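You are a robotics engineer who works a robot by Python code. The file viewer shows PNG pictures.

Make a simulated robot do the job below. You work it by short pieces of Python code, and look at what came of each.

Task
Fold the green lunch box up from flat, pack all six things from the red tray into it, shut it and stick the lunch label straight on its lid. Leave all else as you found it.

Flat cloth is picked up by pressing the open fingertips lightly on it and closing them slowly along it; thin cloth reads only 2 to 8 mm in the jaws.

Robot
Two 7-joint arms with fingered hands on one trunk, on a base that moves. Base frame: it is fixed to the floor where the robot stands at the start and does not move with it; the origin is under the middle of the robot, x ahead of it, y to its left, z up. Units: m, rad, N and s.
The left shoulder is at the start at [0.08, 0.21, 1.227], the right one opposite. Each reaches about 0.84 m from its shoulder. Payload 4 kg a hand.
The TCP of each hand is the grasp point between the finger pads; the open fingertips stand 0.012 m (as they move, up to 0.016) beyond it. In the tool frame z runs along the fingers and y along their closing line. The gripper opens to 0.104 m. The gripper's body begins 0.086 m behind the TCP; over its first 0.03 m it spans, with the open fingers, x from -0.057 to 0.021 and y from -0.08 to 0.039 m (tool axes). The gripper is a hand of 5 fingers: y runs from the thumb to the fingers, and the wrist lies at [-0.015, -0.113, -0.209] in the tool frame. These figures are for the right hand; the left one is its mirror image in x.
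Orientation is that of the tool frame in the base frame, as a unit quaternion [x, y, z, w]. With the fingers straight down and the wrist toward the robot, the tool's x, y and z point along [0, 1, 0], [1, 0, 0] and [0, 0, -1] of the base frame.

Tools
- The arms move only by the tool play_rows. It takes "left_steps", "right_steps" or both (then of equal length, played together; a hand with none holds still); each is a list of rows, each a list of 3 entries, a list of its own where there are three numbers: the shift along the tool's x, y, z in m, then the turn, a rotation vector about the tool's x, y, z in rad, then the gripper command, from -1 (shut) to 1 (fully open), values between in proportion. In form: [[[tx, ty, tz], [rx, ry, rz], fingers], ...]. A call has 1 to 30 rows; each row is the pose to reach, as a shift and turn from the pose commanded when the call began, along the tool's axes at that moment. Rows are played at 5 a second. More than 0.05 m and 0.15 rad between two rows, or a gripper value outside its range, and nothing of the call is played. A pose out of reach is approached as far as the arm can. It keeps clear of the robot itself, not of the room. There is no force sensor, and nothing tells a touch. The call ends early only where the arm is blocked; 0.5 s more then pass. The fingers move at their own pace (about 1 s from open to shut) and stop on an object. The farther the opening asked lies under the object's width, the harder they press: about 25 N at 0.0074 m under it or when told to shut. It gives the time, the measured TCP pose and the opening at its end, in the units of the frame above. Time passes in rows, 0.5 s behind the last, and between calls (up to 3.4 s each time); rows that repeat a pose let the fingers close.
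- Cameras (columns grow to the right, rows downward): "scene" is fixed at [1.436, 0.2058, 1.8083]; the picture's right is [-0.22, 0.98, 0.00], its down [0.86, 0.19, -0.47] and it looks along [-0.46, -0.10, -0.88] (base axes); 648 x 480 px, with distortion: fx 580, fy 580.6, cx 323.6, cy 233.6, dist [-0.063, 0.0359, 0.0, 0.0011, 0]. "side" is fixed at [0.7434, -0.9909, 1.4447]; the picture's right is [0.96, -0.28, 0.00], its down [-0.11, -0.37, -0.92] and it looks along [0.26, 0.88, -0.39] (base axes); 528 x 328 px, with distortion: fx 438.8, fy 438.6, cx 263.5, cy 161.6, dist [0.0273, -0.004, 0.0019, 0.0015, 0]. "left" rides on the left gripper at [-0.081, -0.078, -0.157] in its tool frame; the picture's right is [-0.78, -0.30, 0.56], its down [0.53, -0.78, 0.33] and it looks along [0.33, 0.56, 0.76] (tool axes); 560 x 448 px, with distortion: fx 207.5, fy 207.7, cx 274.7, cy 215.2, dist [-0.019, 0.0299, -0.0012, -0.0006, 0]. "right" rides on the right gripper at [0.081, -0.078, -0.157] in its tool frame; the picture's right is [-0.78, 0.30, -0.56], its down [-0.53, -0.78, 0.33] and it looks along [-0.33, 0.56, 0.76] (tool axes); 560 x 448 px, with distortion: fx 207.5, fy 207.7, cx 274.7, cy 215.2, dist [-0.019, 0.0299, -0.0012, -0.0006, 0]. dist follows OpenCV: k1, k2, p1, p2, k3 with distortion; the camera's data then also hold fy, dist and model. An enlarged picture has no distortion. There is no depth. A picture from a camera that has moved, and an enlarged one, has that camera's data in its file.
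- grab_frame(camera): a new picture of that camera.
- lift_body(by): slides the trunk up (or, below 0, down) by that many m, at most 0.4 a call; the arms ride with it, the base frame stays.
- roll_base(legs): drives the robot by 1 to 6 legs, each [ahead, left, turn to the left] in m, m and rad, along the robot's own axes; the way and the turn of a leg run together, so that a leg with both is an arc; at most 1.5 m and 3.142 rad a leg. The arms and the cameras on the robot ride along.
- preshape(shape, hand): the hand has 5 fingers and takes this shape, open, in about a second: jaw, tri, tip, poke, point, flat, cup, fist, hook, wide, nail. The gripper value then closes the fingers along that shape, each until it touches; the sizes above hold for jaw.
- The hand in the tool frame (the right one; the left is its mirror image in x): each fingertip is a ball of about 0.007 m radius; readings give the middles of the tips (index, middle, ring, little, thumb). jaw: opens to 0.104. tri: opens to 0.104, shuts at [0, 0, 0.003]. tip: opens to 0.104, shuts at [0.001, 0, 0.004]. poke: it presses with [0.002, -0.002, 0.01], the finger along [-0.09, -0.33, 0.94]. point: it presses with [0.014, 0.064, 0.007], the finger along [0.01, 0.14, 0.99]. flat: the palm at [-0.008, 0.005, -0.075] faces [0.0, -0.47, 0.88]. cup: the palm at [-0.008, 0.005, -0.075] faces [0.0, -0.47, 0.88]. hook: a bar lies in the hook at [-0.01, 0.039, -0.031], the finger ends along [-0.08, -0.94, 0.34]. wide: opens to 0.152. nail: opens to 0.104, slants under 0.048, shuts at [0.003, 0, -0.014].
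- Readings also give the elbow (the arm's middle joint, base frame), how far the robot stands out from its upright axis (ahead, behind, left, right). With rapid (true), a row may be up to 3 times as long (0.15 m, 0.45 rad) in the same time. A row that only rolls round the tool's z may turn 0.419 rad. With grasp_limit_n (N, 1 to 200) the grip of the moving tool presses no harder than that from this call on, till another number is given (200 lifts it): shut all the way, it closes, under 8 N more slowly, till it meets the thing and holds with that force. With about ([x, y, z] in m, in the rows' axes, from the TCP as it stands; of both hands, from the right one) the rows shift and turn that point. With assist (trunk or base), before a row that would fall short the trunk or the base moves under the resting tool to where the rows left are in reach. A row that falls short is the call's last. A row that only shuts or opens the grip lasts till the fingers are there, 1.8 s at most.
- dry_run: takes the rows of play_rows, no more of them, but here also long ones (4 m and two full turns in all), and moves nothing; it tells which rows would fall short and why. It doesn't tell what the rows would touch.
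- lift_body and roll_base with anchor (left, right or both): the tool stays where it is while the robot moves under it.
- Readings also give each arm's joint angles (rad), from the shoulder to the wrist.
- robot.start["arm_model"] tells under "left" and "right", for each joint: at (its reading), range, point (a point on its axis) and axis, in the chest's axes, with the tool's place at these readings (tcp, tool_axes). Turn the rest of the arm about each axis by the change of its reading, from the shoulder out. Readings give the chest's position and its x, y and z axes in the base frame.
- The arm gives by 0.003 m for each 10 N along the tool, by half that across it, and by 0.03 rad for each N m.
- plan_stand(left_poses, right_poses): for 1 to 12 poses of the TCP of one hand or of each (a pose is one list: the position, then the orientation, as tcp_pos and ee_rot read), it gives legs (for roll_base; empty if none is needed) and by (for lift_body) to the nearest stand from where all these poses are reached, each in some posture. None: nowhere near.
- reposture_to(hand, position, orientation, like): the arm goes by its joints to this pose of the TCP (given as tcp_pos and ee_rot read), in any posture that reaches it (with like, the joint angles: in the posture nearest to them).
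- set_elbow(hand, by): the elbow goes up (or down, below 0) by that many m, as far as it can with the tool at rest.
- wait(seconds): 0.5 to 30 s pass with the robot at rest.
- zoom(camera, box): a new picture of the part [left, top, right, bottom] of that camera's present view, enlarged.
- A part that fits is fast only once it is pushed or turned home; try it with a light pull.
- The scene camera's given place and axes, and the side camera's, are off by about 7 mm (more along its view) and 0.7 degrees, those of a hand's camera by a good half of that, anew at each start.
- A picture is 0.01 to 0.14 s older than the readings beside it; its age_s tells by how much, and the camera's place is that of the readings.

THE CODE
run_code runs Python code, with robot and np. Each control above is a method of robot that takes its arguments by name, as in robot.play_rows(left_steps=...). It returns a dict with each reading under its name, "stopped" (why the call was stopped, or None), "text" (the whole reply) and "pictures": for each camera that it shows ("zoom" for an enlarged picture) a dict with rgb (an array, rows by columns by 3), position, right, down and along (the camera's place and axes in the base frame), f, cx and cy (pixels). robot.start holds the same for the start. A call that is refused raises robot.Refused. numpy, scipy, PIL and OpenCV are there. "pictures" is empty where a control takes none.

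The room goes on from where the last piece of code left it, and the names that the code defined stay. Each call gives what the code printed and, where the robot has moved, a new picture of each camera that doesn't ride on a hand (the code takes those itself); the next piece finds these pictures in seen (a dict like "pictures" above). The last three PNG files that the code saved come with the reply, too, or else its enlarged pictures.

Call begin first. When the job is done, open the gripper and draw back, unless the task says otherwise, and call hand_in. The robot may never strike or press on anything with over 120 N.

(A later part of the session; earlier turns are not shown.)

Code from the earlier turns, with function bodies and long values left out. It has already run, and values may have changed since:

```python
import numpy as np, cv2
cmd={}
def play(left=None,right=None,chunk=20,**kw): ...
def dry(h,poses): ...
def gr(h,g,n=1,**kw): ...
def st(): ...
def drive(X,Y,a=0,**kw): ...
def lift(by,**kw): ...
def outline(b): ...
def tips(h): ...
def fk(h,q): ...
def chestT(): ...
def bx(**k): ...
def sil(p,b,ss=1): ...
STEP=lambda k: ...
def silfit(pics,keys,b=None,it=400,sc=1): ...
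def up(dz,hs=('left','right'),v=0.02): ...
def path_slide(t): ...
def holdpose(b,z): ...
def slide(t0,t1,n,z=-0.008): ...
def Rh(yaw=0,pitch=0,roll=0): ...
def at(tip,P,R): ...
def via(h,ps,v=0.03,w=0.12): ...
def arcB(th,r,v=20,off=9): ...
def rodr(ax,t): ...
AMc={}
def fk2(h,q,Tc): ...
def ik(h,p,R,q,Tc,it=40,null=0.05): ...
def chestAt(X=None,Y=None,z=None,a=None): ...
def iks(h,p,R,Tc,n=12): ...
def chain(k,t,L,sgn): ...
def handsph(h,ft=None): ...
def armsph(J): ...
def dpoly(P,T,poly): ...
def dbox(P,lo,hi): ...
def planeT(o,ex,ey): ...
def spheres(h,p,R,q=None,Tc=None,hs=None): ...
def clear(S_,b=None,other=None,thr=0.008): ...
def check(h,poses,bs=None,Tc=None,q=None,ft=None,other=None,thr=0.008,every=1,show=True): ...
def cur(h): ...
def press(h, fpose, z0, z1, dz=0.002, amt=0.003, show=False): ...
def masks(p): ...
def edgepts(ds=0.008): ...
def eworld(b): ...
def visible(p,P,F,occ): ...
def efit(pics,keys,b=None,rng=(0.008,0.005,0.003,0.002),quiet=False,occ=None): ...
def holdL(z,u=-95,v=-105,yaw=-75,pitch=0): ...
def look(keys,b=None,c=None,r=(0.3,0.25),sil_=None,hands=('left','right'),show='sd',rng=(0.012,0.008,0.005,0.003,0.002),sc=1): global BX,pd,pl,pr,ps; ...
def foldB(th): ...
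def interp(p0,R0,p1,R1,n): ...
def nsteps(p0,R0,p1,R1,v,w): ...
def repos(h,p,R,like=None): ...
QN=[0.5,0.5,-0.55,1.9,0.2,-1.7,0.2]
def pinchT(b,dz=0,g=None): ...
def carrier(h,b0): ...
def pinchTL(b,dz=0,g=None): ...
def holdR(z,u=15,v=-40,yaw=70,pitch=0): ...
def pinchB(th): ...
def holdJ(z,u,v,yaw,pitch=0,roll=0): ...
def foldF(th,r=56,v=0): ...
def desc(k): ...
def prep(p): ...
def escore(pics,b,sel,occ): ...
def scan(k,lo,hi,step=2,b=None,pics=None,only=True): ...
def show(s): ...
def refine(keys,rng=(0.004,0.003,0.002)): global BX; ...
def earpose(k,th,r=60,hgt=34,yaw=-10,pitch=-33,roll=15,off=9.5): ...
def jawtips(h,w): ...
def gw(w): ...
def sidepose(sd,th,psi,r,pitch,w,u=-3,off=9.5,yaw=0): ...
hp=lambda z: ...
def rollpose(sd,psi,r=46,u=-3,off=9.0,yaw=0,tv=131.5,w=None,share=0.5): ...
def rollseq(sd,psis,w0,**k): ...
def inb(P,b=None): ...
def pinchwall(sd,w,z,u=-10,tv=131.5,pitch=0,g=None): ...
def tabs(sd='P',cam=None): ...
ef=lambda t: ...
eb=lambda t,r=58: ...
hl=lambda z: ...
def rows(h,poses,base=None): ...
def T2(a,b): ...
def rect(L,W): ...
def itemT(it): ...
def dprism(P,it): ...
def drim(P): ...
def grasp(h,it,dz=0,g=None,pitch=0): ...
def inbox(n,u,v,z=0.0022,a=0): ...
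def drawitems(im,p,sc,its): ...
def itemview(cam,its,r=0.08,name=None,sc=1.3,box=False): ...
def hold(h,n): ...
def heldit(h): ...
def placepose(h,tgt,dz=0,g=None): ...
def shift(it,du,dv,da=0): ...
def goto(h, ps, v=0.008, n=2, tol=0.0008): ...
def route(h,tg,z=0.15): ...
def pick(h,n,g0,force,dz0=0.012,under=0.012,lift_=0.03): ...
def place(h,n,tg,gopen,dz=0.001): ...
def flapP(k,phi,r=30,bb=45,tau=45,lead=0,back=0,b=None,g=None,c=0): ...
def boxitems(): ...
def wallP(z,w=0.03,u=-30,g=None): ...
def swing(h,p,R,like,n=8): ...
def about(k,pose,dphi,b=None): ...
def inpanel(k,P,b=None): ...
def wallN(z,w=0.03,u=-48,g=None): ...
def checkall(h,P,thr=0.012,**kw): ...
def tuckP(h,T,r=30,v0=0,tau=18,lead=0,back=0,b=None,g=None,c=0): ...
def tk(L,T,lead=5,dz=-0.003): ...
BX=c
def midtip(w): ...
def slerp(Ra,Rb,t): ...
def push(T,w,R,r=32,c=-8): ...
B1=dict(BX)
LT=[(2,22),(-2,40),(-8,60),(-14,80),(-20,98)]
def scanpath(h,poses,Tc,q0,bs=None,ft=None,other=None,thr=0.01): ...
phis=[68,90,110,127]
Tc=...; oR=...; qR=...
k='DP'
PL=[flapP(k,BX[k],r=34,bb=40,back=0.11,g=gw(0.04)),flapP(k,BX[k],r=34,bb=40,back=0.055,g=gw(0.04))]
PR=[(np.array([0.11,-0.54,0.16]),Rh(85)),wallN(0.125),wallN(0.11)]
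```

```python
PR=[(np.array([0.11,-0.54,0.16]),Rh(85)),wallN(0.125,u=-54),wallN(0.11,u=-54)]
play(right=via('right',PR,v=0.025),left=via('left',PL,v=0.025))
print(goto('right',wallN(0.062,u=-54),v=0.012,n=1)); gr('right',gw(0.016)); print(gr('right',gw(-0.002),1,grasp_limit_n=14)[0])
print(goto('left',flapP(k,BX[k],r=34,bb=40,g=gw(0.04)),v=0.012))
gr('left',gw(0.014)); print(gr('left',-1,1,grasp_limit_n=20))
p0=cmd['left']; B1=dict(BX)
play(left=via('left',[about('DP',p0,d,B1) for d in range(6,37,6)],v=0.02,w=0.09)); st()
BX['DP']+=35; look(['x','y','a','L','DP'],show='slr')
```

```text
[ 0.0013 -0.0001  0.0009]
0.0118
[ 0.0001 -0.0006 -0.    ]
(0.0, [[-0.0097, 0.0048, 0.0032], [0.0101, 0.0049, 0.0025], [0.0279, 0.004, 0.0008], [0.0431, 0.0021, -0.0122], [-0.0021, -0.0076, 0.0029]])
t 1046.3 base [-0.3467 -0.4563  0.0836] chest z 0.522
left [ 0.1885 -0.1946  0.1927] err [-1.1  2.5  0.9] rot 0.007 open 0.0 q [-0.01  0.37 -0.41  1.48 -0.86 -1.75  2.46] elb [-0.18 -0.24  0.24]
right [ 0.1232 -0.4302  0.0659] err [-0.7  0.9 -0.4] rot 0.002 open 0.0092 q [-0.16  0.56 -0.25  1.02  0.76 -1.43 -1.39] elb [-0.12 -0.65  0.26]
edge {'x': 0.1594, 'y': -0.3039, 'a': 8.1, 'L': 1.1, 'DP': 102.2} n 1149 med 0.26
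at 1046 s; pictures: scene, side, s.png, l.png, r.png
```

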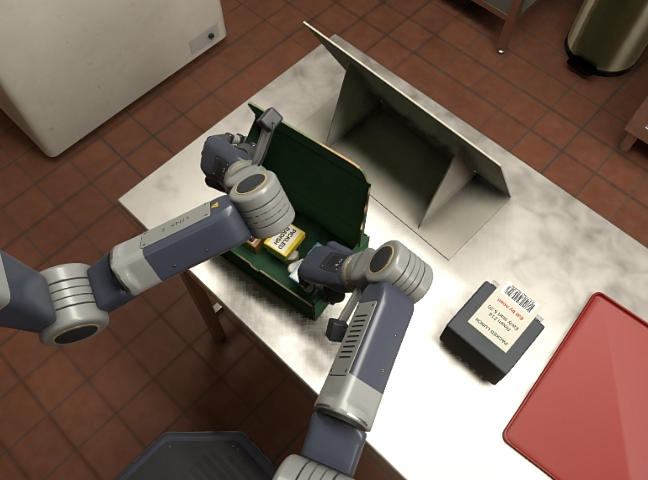

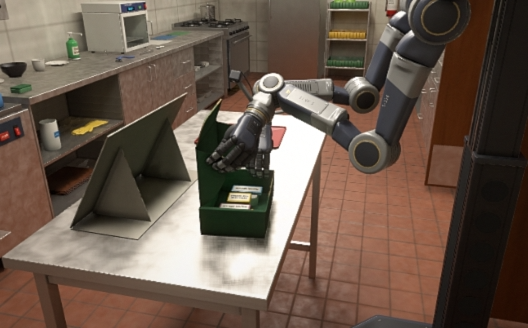

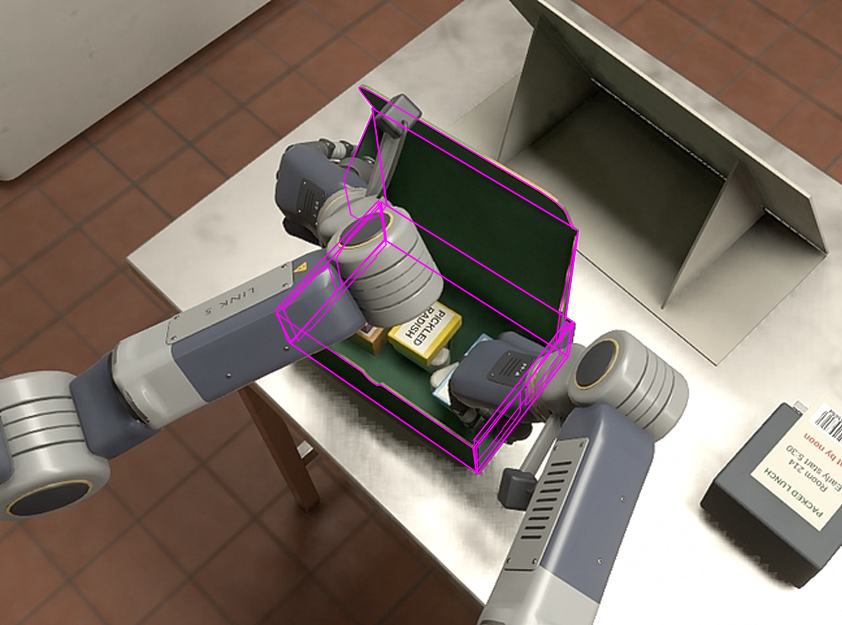

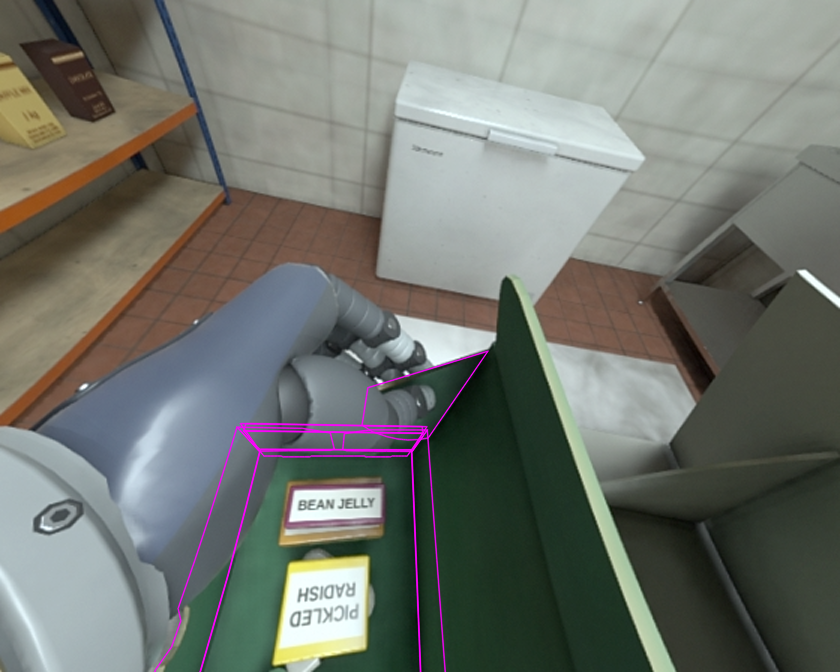

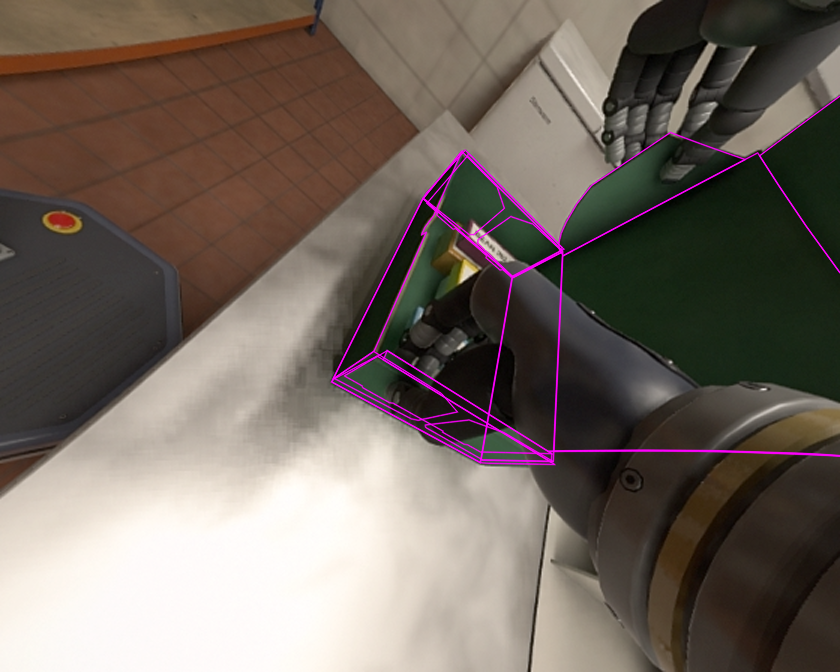

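```python
p0=cmd['left']; B1=dict(BX)
P=[about('DP',p0,d,B1) for d in (6,12,18,25)]
check('left',P[-1:],bs=bx(DP=127),other=cur('right')); print(dry('left',P)[:200])
ok=play(left=via('left',P,v=0.02,w=0.08)); st()
BX['DP']+=23; look(['x','y','a','L','DP'],show='r')
ok=play(left=via('left',[about('DP',p0,d,B1) for d in (18,10,2,-6,-13)],v=0.02,w=0.1)); gr('left',gw(0.03))
BX['DP']=86; look(['x','y','a','L','DP'],show='sl'); print(inpanel('DP',tips('left')))
```

```text
0 [ 0.2   -0.211  0.192]  q [-0.4  0.7  0.   1.  -1.  -2.   2.8] elb [-0.11 -0.31  0.28] {'thumb-L': 7, 'index-DP': -7, 'middle-DP': -7, 'ring-DP': -7, 'little-DP': 3, 'thumb-DP': 1}
every row is in reach
left fingertips at the last pose, as now bent (base frame): [[0.891, -0.036, 1.045], [0.904, -0.033, 1.032], [0.917, -0.029, 1.023], [0.934, -0.02, 1.02], [0.893, -0.023, 1.041]]
t 1048.5 base [-0.3467 -0.4563  0.0836] chest z 0.522
left [ 0.1983 -0.2096  0.1936] err [-1.3  0.9  1.9] rot 0.003 open 0.0 q [-0.26  0.68 -0.15  1.   -0.88 -2.01  2.81] elb [-0.1  -0.29  0.28]
right [ 0.1231 -0.4303  0.0658] err [-0.8  0.7 -0.5] rot 0.002 open 0.0094 q [-0.16  0.56 -0.25  1.02  0.76 -1.43 -1.39] elb [-0.12 -0.65  0.26]
edge {'x': 0.1594, 'y': -0.3041, 'a': 8.2, 'L': 1.3, 'DP': 127.1} n 1069 med 0.23
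edge {'x': 0.1582, 'y': -0.3036, 'a': 8.6, 'L': 0.4, 'DP': 85.7} n 1222 med 0.24
[[ 33.8 -41.7 -16.6]
 [ 45.9 -29.2 -16.2]
 [ 59.6 -18.3 -15. ]
 [ 78.2 -16.9 -14.7]
 [ 35.  -38.3  28.1]]
at 1053 s; pictures: scene, side, r.png, s.png, l.png
```

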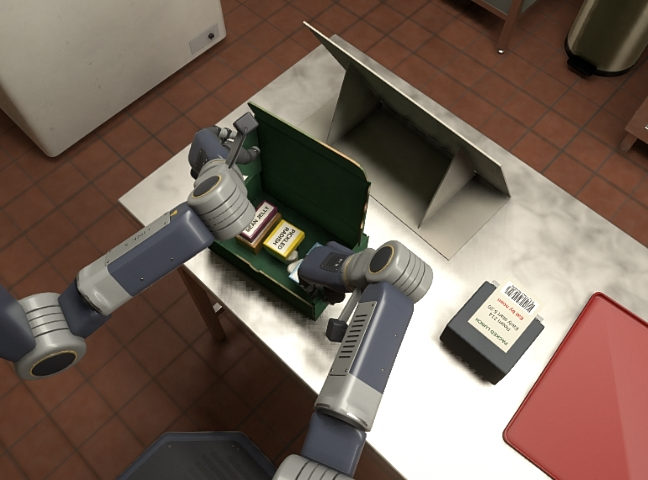

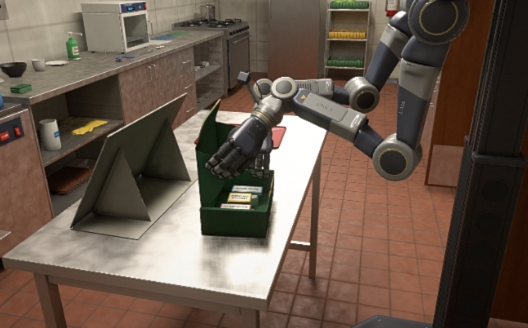

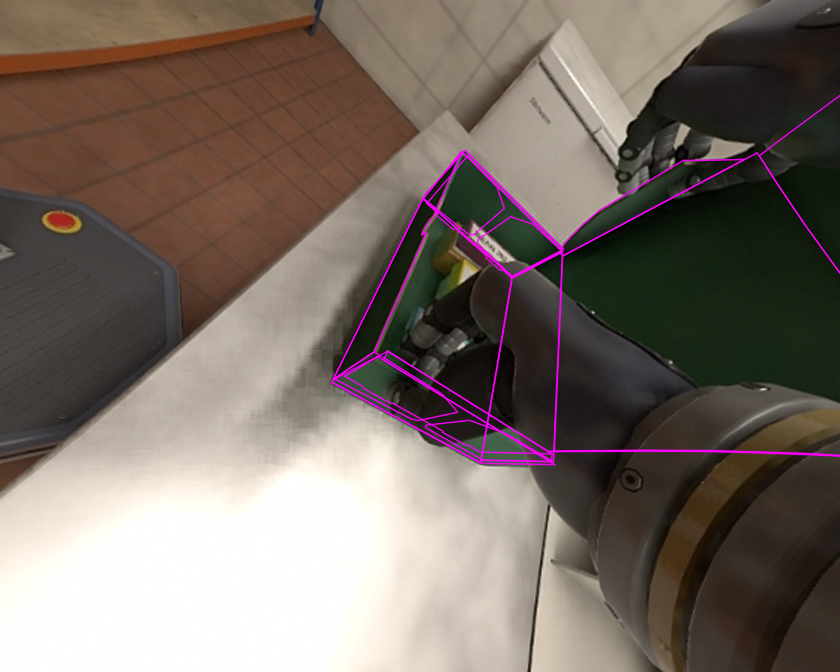

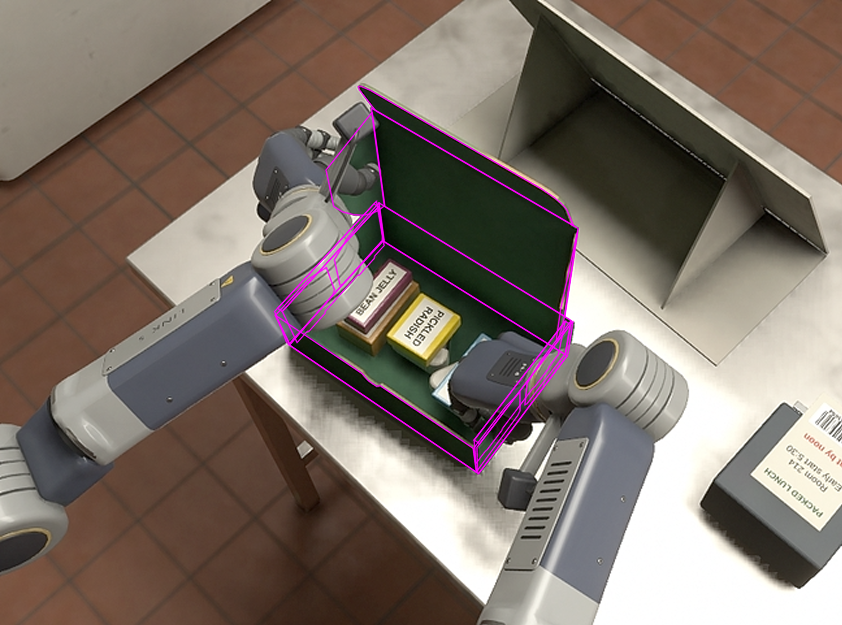

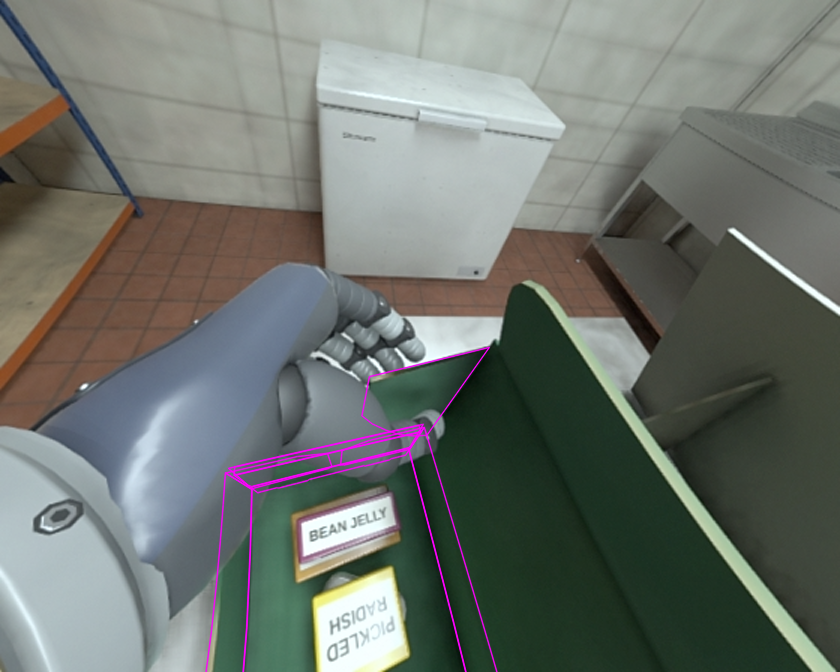

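```python
p,R=cmd['left']; PL=[(p-R[:,2]*0.07,R)]
gr('right',gw(0.03))
play(left=via('left',PL,v=0.02),right=via('right',[wallN(0.125,u=-54)],v=0.015))
B1=dict(BX); LT=[(2,22),(-2,40),(-8,60),(-13,80),(-17,97)]
for X,Y,z in ((-0.33,-0.26,0.52),(-0.36,-0.24,0.52),(-0.38,-0.22,0.52)):
    Tc=chestAt(X=X,Y=Y,z=z)
    qL,e,m,w_=scanpath('left',[wallP(0.14,u=-54),wallP(0.062,u=-54)],Tc,[0.2,0.3,-0.3,1.4,0.7,-1.4,-1.4],ft=jawtips('left',0.03)); 
    oL=spheres('left',*wallP(0.062,u=-54)[:2],qL,Tc,handsph('left',jawtips('left',0.008)))
    print(X,Y,z,'L',np.round(qL,1),e,m,w_)
    q,e,m,w_=scanpath('right',[flapP('DN',f,r=34,bb=40) for f in phis],Tc,[0.2,0.1,-0.5,1.7,-0.3,-1,1.5],[bx(DN=f) for f in phis],jawtips('right',0.004),oL)
    print('   R',np.round(q,1),e,m,{k:v for k,v in w_.items() if 'DN' not in k})
    for v0,tau in ((-60,0),(-65,8)):
        q,e,m,w_=scanpath('right',[tuckP('right',T,r=38,v0=v0,tau=tau,b={**B1,'L':L}) for L,T in LT],Tc,QN,[bx(L=L,T=T,DN=86) for L,T in LT],jawtips('right',0.004),oL,thr=0.02)
        print('   T',np.round(q,1),e,m,{k:v for k,v in w_.items() if '-T' not in k})
```

```text
-0.33 -0.26 0.52 L [ 0.2  0.2 -0.4  1.5  0.7 -1.5 -1.3] 0.0 0.33 {'thumb-OP': 9, 'index-IP': 9, 'middle-IP': 10}
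   R [-0.6  0.7  0.   1.  -1.  -1.9  2.7] 0.0 0.1 {'thumb-L': 9}
   T [ 1.7 -0.3 -1.6  1.2 -0.5  0.8  0.2] 0.0 0.12 {}
   T [ 0.4  0.1 -0.8  1.2 -2.6 -0.8  2.6] 0.0 0.26 {}
-0.36 -0.24 0.52 L [ 0.1  0.3 -0.4  1.3  0.7 -1.4 -1.2] 0.0 0.4 {'thumb-OP': 9, 'index-IP': 9, 'middle-IP': 10}
   R [-0.4  0.8 -0.2  0.9 -0.8 -1.9  2.7] 0.0 0.11 {'thumb-L': 9}
   T [-0.   0.2 -0.2  1.1  0.1  0.7 -0.1] 0.0 0.79 {}
   T [ 0.4  0.2 -0.9  1.1 -2.5 -0.8  2.6] 0.0 0.33 {}
-0.38 -0.22 0.52 L [ 0.1  0.4 -0.4  1.2  0.7 -1.4 -1.2] 0.0 0.45 {'thumb-OP': 9, 'index-IP': 9, 'middle-IP': 10}
   R [-0.3  0.8 -0.3  0.8 -0.8 -1.8  2.7] 0.0 0.16 {'thumb-L': 9}
   T [ 0.2  0.2 -0.4  1.1  0.1  0.7 -0. ] 0.0 0.85 {}
   T [ 0.4  0.3 -0.8  1.1 -2.6 -0.8  2.7] 0.0 0.28 {}
at 1056 s; pictures: scene, side
```

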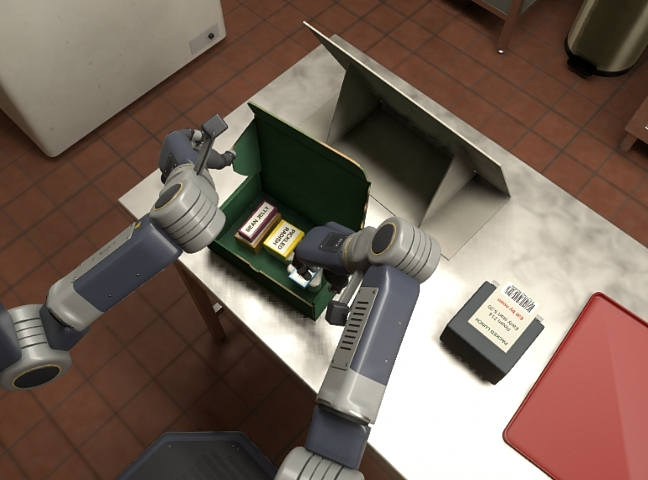

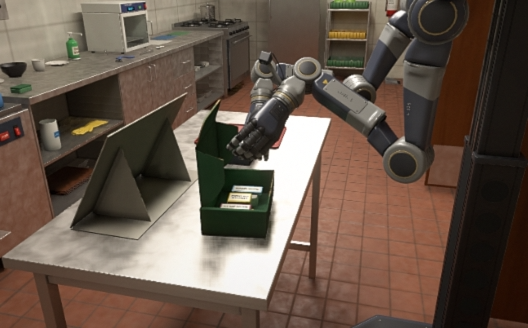

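```python
PR=[(np.array([0.10,-0.54,0.17]),Rh(80)),(np.array([0.12,-0.66,0.24]),Rh(20),gw(0.04)),(np.array([0.12,-0.68,0.27]),Rh(-25,15),gw(0.04))]
PL=[(np.array([0.10,-0.17,0.26]),Rh(40,0,10),gw(0.03)),(np.array([0.10,-0.19,0.22]),Rh(-35),gw(0.03))]
checkall('right',PR); checkall('left',PL)
play(right=via('right',PR,v=0.03),left=via('left',PL,v=0.03))
drive(-0.36,-0.24)
look(['x','y','a','L','T','DP','DN'],show='s'); boxitems(); k='DN'
PR=[flapP(k,BX[k],r=34,bb=40,back=0.11,g=gw(0.04)),flapP(k,BX[k],r=34,bb=40,back=0.055,g=gw(0.04))]; PL=[(np.array([0.07,-0.10,0.16]),Rh(-78)),wallP(0.125,u=-54),wallP(0.11,u=-54)]
checkall('right',PR+[flapP(k,BX[k],r=34,bb=40)],ft=jawtips('right',0.04)); checkall('left',PL+[wallP(0.062,u=-54)],ft=jawtips('left',0.03))
```

```text
right rows 23 ikerr 0.000 margin 0.28 q [ 0.2  0.2 -0.4  2.1 -0.4 -1.6  0.5] {}
left rows 23 ikerr 0.000 margin 0.14 q [ 0.3  0.4  0.1  1.9  0.5 -1.8 -0.8] {}
base [-0.3597 -0.2407 -0.0883] [0.516, 0.27, 0.402, 0.283]
edge {'x': 0.1592, 'y': -0.3038, 'a': 8.8, 'L': 0.8, 'T': 20.5, 'DP': 85.7, 'DN': 65.8} n 1575 med 0.3
right rows 14 ikerr 0.000 margin 0.43 q [-0.1  0.2  0.   1.7 -0.4 -1.   1.5] {}
left rows 18 ikerr 0.000 margin 0.19 q [ 0.3  0.4 -0.6  1.3  0.8 -1.4 -1.2] {'thumb-OP': 9, 'index-SP': 10, 'middle-SP': 10, 'ring-SP': 11, 'thumb-SP': 9, 'index-IP': 9, 'middle-IP': 10, 'ring-IP': 11, 'middle-jelly': 12, 'thumb-FP': 11}
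at 1064 s; pictures: scene, side, s.png
```

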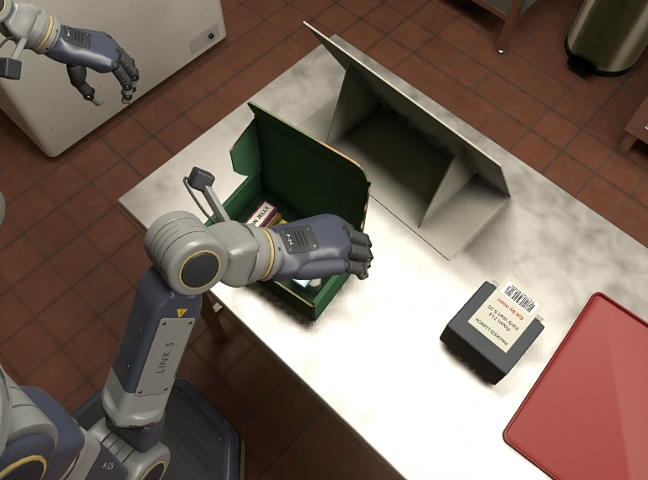

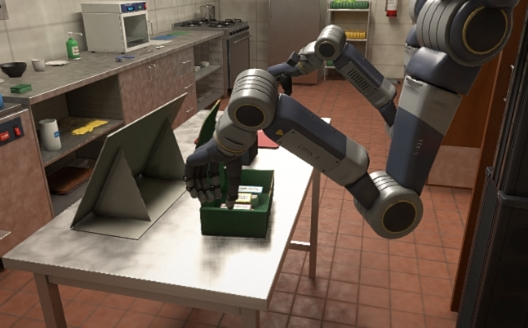

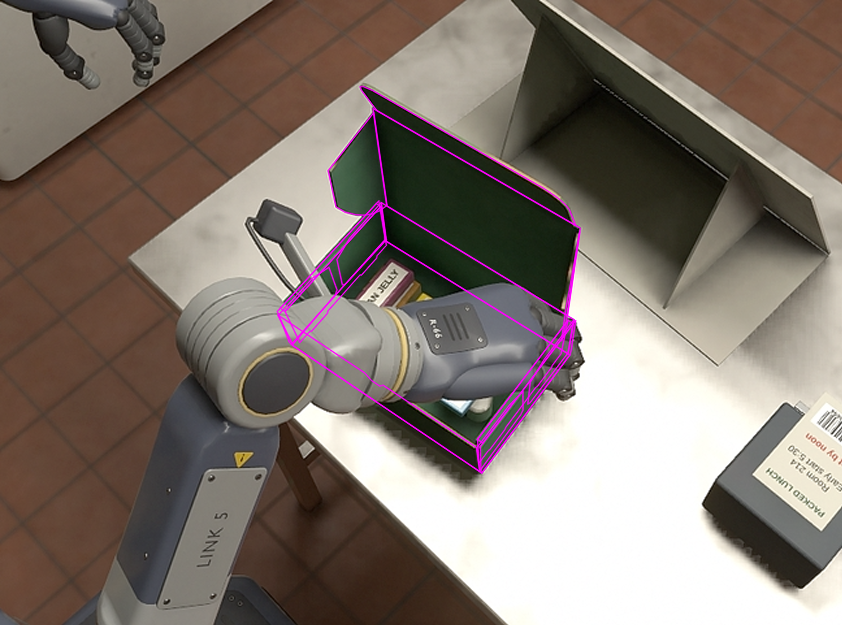

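```python
play(right=via('right',PR,v=0.025),left=via('left',PL,v=0.025))
look(['x','y','a','L','DN'],show='')
print(goto('left',wallP(0.062,u=-54),v=0.012,n=1)); gr('left',gw(0.016)); print(gr('left',gw(-0.002),1,grasp_limit_n=14)[0])
print(goto('right',flapP(k,BX[k],r=34,bb=40,g=gw(0.04)),v=0.012))
gr('right',gw(0.014)); print(gr('right',-1,1,grasp_limit_n=20))
p0=cmd['right']; B1=dict(BX)
play(right=via('right',[about('DN',p0,d,B1) for d in range(6,37,6)],v=0.02,w=0.09)); st()
BX['DN']+=34; look(['x','y','a','L','DN'],show='slr')
```

```text
edge {'x': 0.1585, 'y': -0.3035, 'a': 8.5, 'L': 0.7, 'DN': 65.9} n 1381 med 0.26
[-0.0013 -0.0002 -0.001 ]
0.0078
[ 0.001  -0.0009  0.0007]
(0.0001, [[0.0064, 0.0058, 0.0037], [-0.0116, 0.005, 0.0039], [-0.0281, 0.0047, 0.0019], [-0.0425, 0.0049, -0.012], [0.0007, -0.0087, 0.0038]])
t 1079.6 base [-0.3598 -0.2408 -0.0883] chest z 0.522
left [ 0.0869 -0.1932  0.0643] err [-0.2 -1.2 -1.5] rot 0.01 open 0.0046 q [ 0.07  0.31 -0.26  1.35  0.69 -1.44 -1.25] elb [-0.21 -0.02  0.23]
right [ 0.2212 -0.4014  0.1929] err [-0.9 -0.7 -0.7] rot 0.005 open 0.0001 q [-0.4   0.43 -0.09  1.39 -0.9  -1.55  2.26] elb [-0.18 -0.42  0.24]
edge {'x': 0.1583, 'y': -0.3031, 'a': 8.6, 'L': 0.6, 'DN': 99.8} n 1146 med 0.26
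at 1080 s; pictures: scene, side, s.png, l.png, r.png
```

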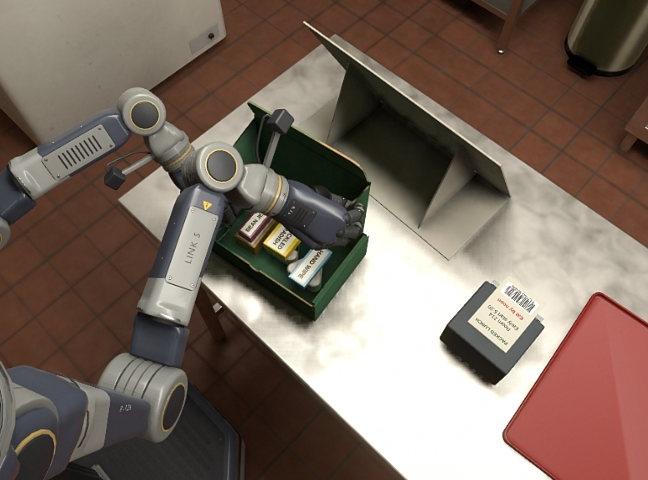

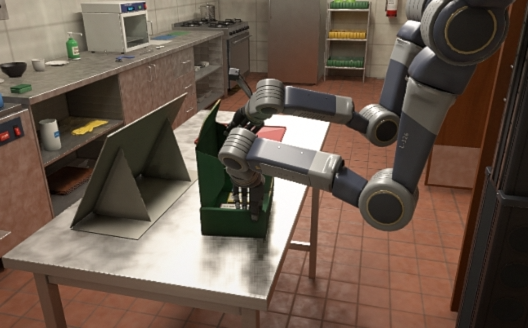

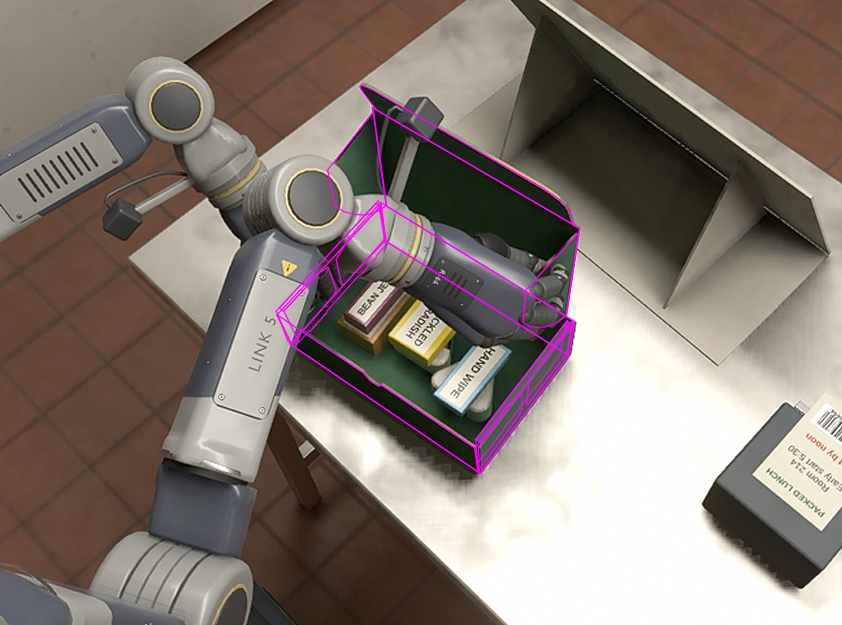

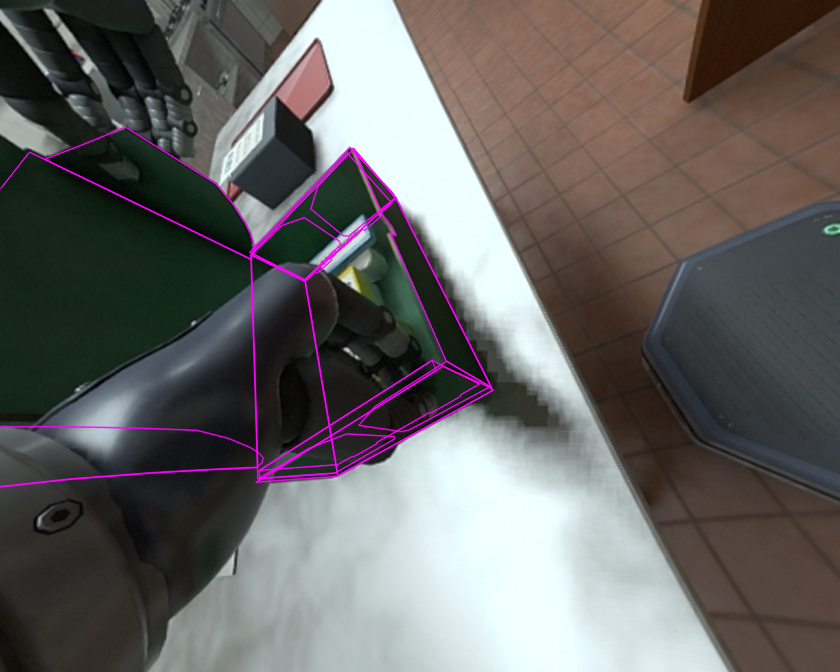

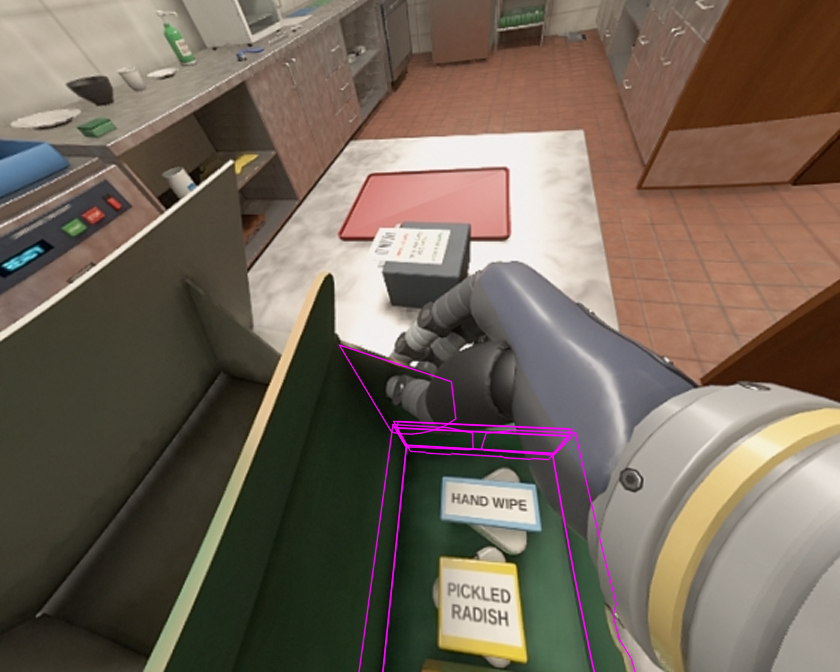

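```python
p0=cmd['right']; B1=dict(BX)
P=[about('DN',p0,d,B1) for d in (7,14,21,27)]
check('right',P[-1:],bs=bx(DN=127),other=cur('left')); print(dry('right',P)[:100])
ok=play(right=via('right',P,v=0.02,w=0.08)); st()
BX['DN']+=26; look(['x','y','a','L','DN'],show='l')
ok=play(right=via('right',[about('DN',p0,d,B1) for d in (20,12,4,-4,-11)],v=0.02,w=0.1)); gr('right',gw(0.03))
BX['DN']=86; look(['x','y','a','L','DN'],show='sr'); print(inpanel('DN',tips('right')))
```

```text
0 [ 0.226 -0.385  0.193]  q [-0.6  0.8  0.1  0.8 -1.1 -1.8  2.7] elb [-0.12 -0.34  0.3 ] {'thumb-L': 7, 'index-DN': -5, 'middle-DN': -3, 'ring-DN': -5, 'little-DN': 1, 'thumb-DN': -2}
every row is in reach
right fingertips at the last pose, as now bent (base frame): [[0.965, 0.145, 1
t 1081.5 base [-0.3598 -0.2408 -0.0883] chest z 0.522
left [ 0.0873 -0.1927  0.0655] err [ 0.2 -0.7 -0.3] rot 0.009 open 0.0046 q [ 0.07  0.31 -0.26  1.35  0.69 -1.44 -1.25] elb [-0.21 -0.02  0.23]
right [ 0.2253 -0.3838  0.194 ] err [-1.1  1.1  0.5] rot 0.007 open 0.0001 q [-0.52  0.77 -0.01  0.86 -0.96 -1.86  2.7 ] elb [-0.11 -0.36  0.29]
edge {'x': 0.1584, 'y': -0.3027, 'a': 8.8, 'L': 1.1, 'DN': 126.7} n 1108 med 0.28
edge {'x': 0.1586, 'y': -0.3029, 'a': 8.7, 'L': 1.0, 'DN': 84.6} n 1126 med 0.25
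[[ 30.3  43.8 -19.5]
 [ 43.2  30.7 -18.8]
 [ 56.9  24.4 -16.5]
 [ 75.   21.9 -17.1]
 [ 30.   40.6  25. ]]
at 1085 s; pictures: scene, side, l.png, s.png, r.png
```

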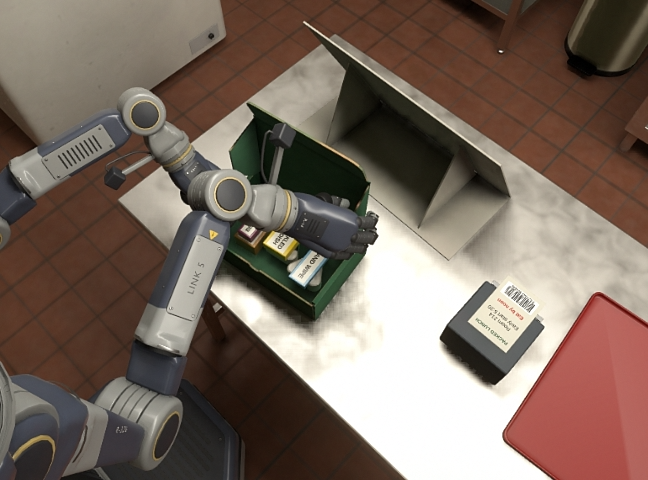

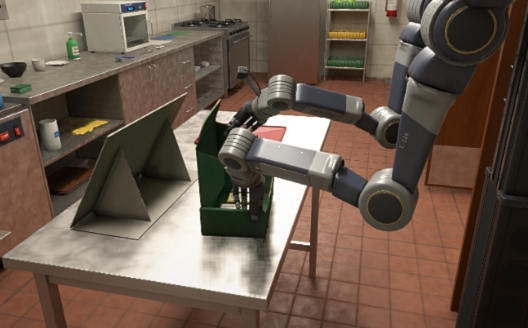

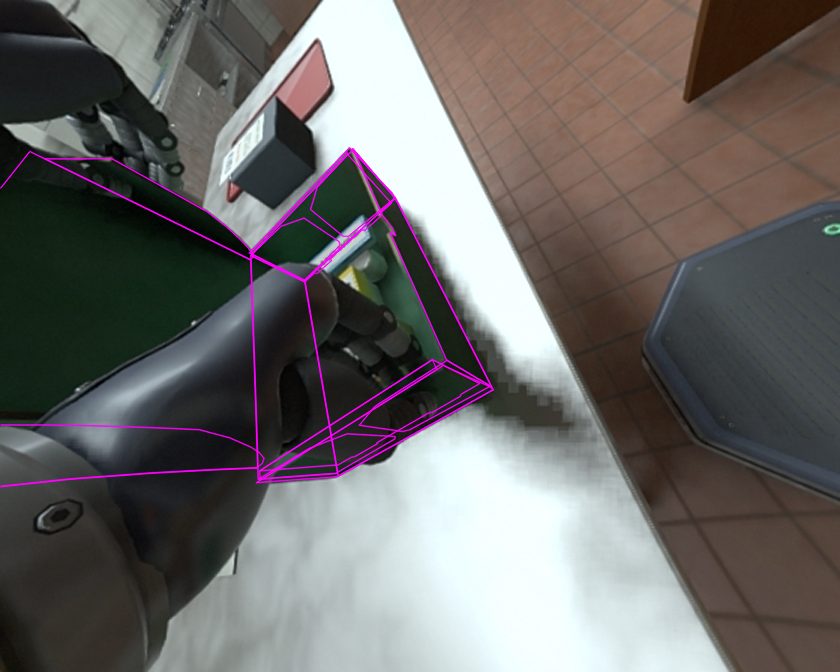

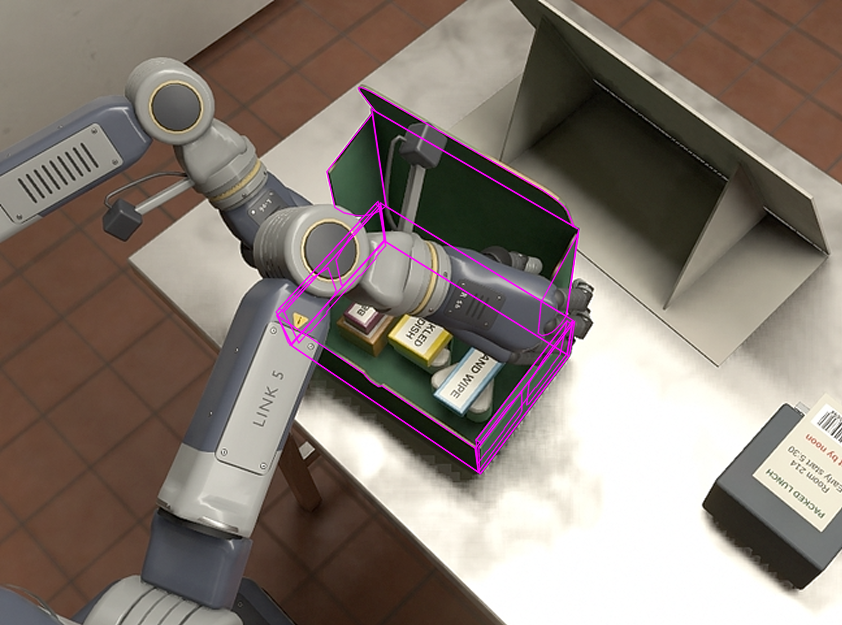

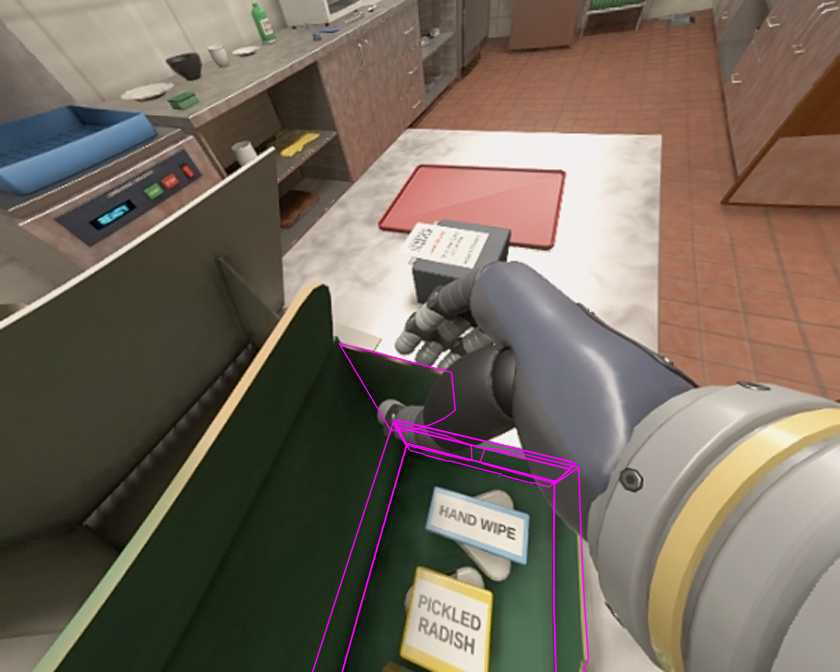

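```python
h='right'; p,R=cmd[h]; B1=dict(BX); V0=-55; RR=38
PR=[(p-R[:,2]*0.075,R,gw(0.035)),(np.array([0.13,-0.40,0.33]),Rh(-20,15),gw(0.035)),tuckP(h,BX['T'],r=RR,v0=V0,tau=0,back=0.085,g=gw(0.035)),tuckP(h,BX['T'],r=RR,v0=V0,tau=0,back=0.045,g=gw(0.035))]
checkall(h,PR,ft=jawtips(h,0.035),other=cur('left'))
play(right=via(h,PR,v=0.025)); look(['x','y','a','L','T','DP','DN'],show='sr'); B1=dict(BX)
LT=[(BX['L'],BX['T']),(-2,40),(-6,60),(-9,80),(-12,97)]
check(h,[tuckP(h,T,r=RR,v0=V0,tau=0,b={**B1,'L':L}) for L,T in LT],bs=[bx(L=L,T=T) for L,T in LT],ft=jawtips(h,0.004),other=cur('left'),thr=0.02)
```

```text
right rows 22 ikerr 0.000 margin 0.28 q [-0.3  0.5  0.1  1.8 -0.1 -1.3 -0. ] {'index-DN': 11, 'middle-DN': 10, 'ring-DN': 10}
edge {'x': 0.1584, 'y': -0.3023, 'a': 8.8, 'L': 0.8, 'T': 20.6, 'DP': 84.3, 'DN': 85.4} n 1379 med 0.27
0 [ 0.235 -0.346  0.266]  q [-0.1  0.4 -0.1  1.7 -0.  -1.2  0.1] elb [-0.17 -0.44  0.24] {'index-T': -1, 'middle-T': 0, 'ring-T': 0, 'little-T': 2, 'thumb-T': 0}
1 [ 0.232 -0.346  0.26 ]  q [-0.1  0.2 -0.1  1.8 -0.1 -0.7  0.1] elb [-0.24 -0.45  0.23] {'index-T': -1, 'middle-T': 0, 'ring-T': 0, 'little-T': 2, 'thumb-T': 0}
2 [ 0.235 -0.346  0.251]  q [-0.1  0.1 -0.1  1.7 -0.3 -0.2  0.3] elb [-0.28 -0.45  0.22] {'index-T': -1, 'middle-T': 0, 'ring-T': 0, 'little-T': 2, 'thumb-T': 0}
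3 [ 0.237 -0.346  0.239]  q [-0.3  0.   0.1  1.4  0.1  0.4 -0.1] elb [-0.29 -0.45  0.22] {'index-T': -1, 'middle-T': 0, 'ring-T': 0, 'little-T': 2, 'thumb-T': 0}
4 [ 0.242 -0.345  0.228]  q [-0.3  0.2  0.1  1.1  0.   0.9 -0. ] elb [-0.26 -0.45  0.22] {'index-T': -1, 'middle-T': 0, 'ring-T': 0, 'little-T': 2, 'thumb-T': 0}
at 1091 s; pictures: scene, side, s.png, r.png
```

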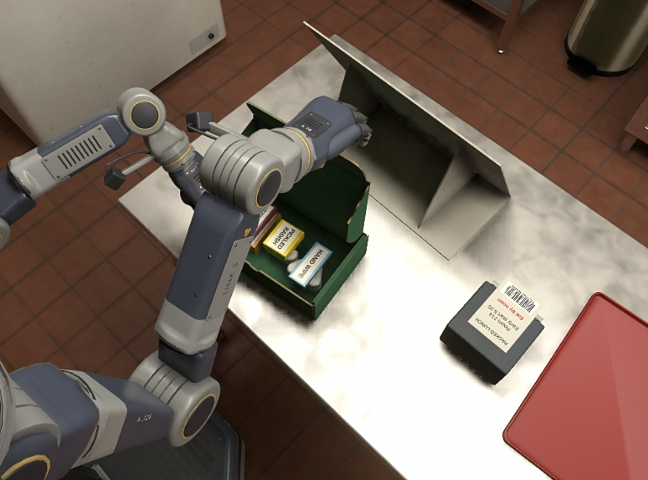

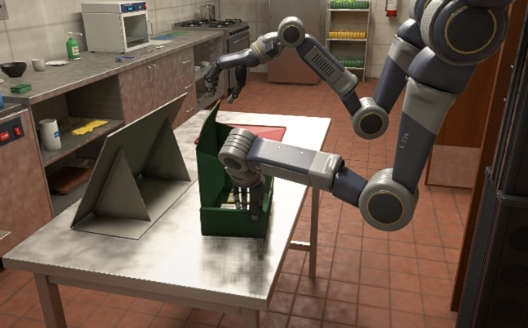

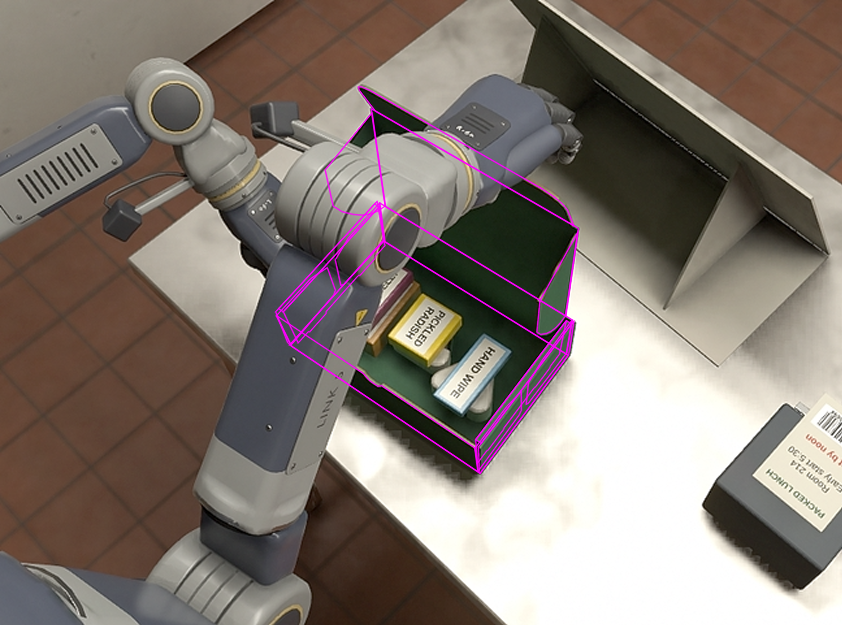

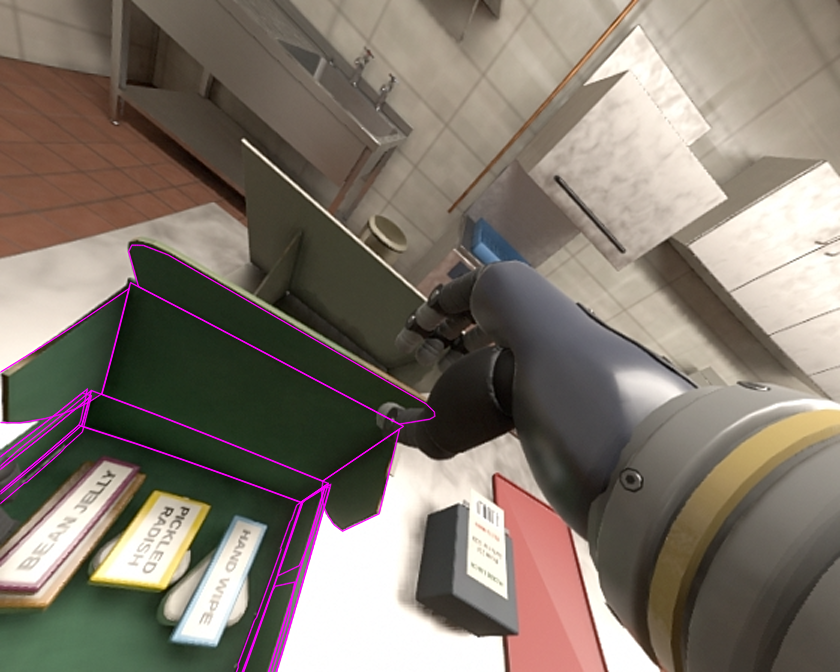

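```python
print(goto(h,tuckP(h,BX['T'],r=RR,v0=V0,tau=0,g=gw(0.035)),v=0.012))
gr(h,gw(0.014)); print(gr(h,-1,1,grasp_limit_n=25))
def tk(L,T,lead=0,dz=-0.002):
    p,R,_=tuckP(h,T,r=RR,v0=V0,tau=0,lead=lead,b={**B1,'L':L}); return (p+[0,0,dz],R)
P=[tk(-1,28,2,-0.001),tk(-3,36,3),tk(-4,44,3),tk(-5,52,3),tk(-6,60,3)]
play(right=via(h,P,v=0.01,w=0.07)); st()
BX.update(L=-5,T=58); look(['x','y','a','L','T'],show='sdl'); print(inpanel('T',tips(h)))
```

```text
[ 0.0019 -0.0004 -0.0009]
(0.0104, [[0.0056, 0.0155, 0.004], [-0.0115, 0.006, 0.0043], [-0.0282, 0.0058, 0.0008], [-0.0438, 0.0082, -0.0125], [0.0005, -0.0151, 0.0026]])
t 1097.9 base [-0.3597 -0.2409 -0.0883] chest z 0.523
left [ 0.087  -0.1928  0.0654] err [-0.1 -0.8 -0.4] rot 0.011 open 0.0054 q [ 0.07  0.31 -0.26  1.35  0.69 -1.44 -1.25] elb [-0.21 -0.02  0.23]
right [ 0.2313 -0.3451  0.2551] err [-3.4  1.   5.9] rot 0.017 open 0.0009 q [-0.2   0.04  0.    1.66 -0.48 -0.08  0.46] elb [-0.29 -0.46  0.22]
edge {'x': 0.159, 'y': -0.303, 'a': 8.9, 'L': -0.6, 'T': 45.3} n 1313 med 0.25
[[ 33.8 -50.8  -5.8]
 [ 31.9 -63.4  -7.8]
 [ 36.2 -80.   -7.7]
 [ 49.  -96.6  -6.5]
 [ 31.9 -54.4   4.5]]
at 1098 s; pictures: scene, side, s.png, d.png, l.png
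```

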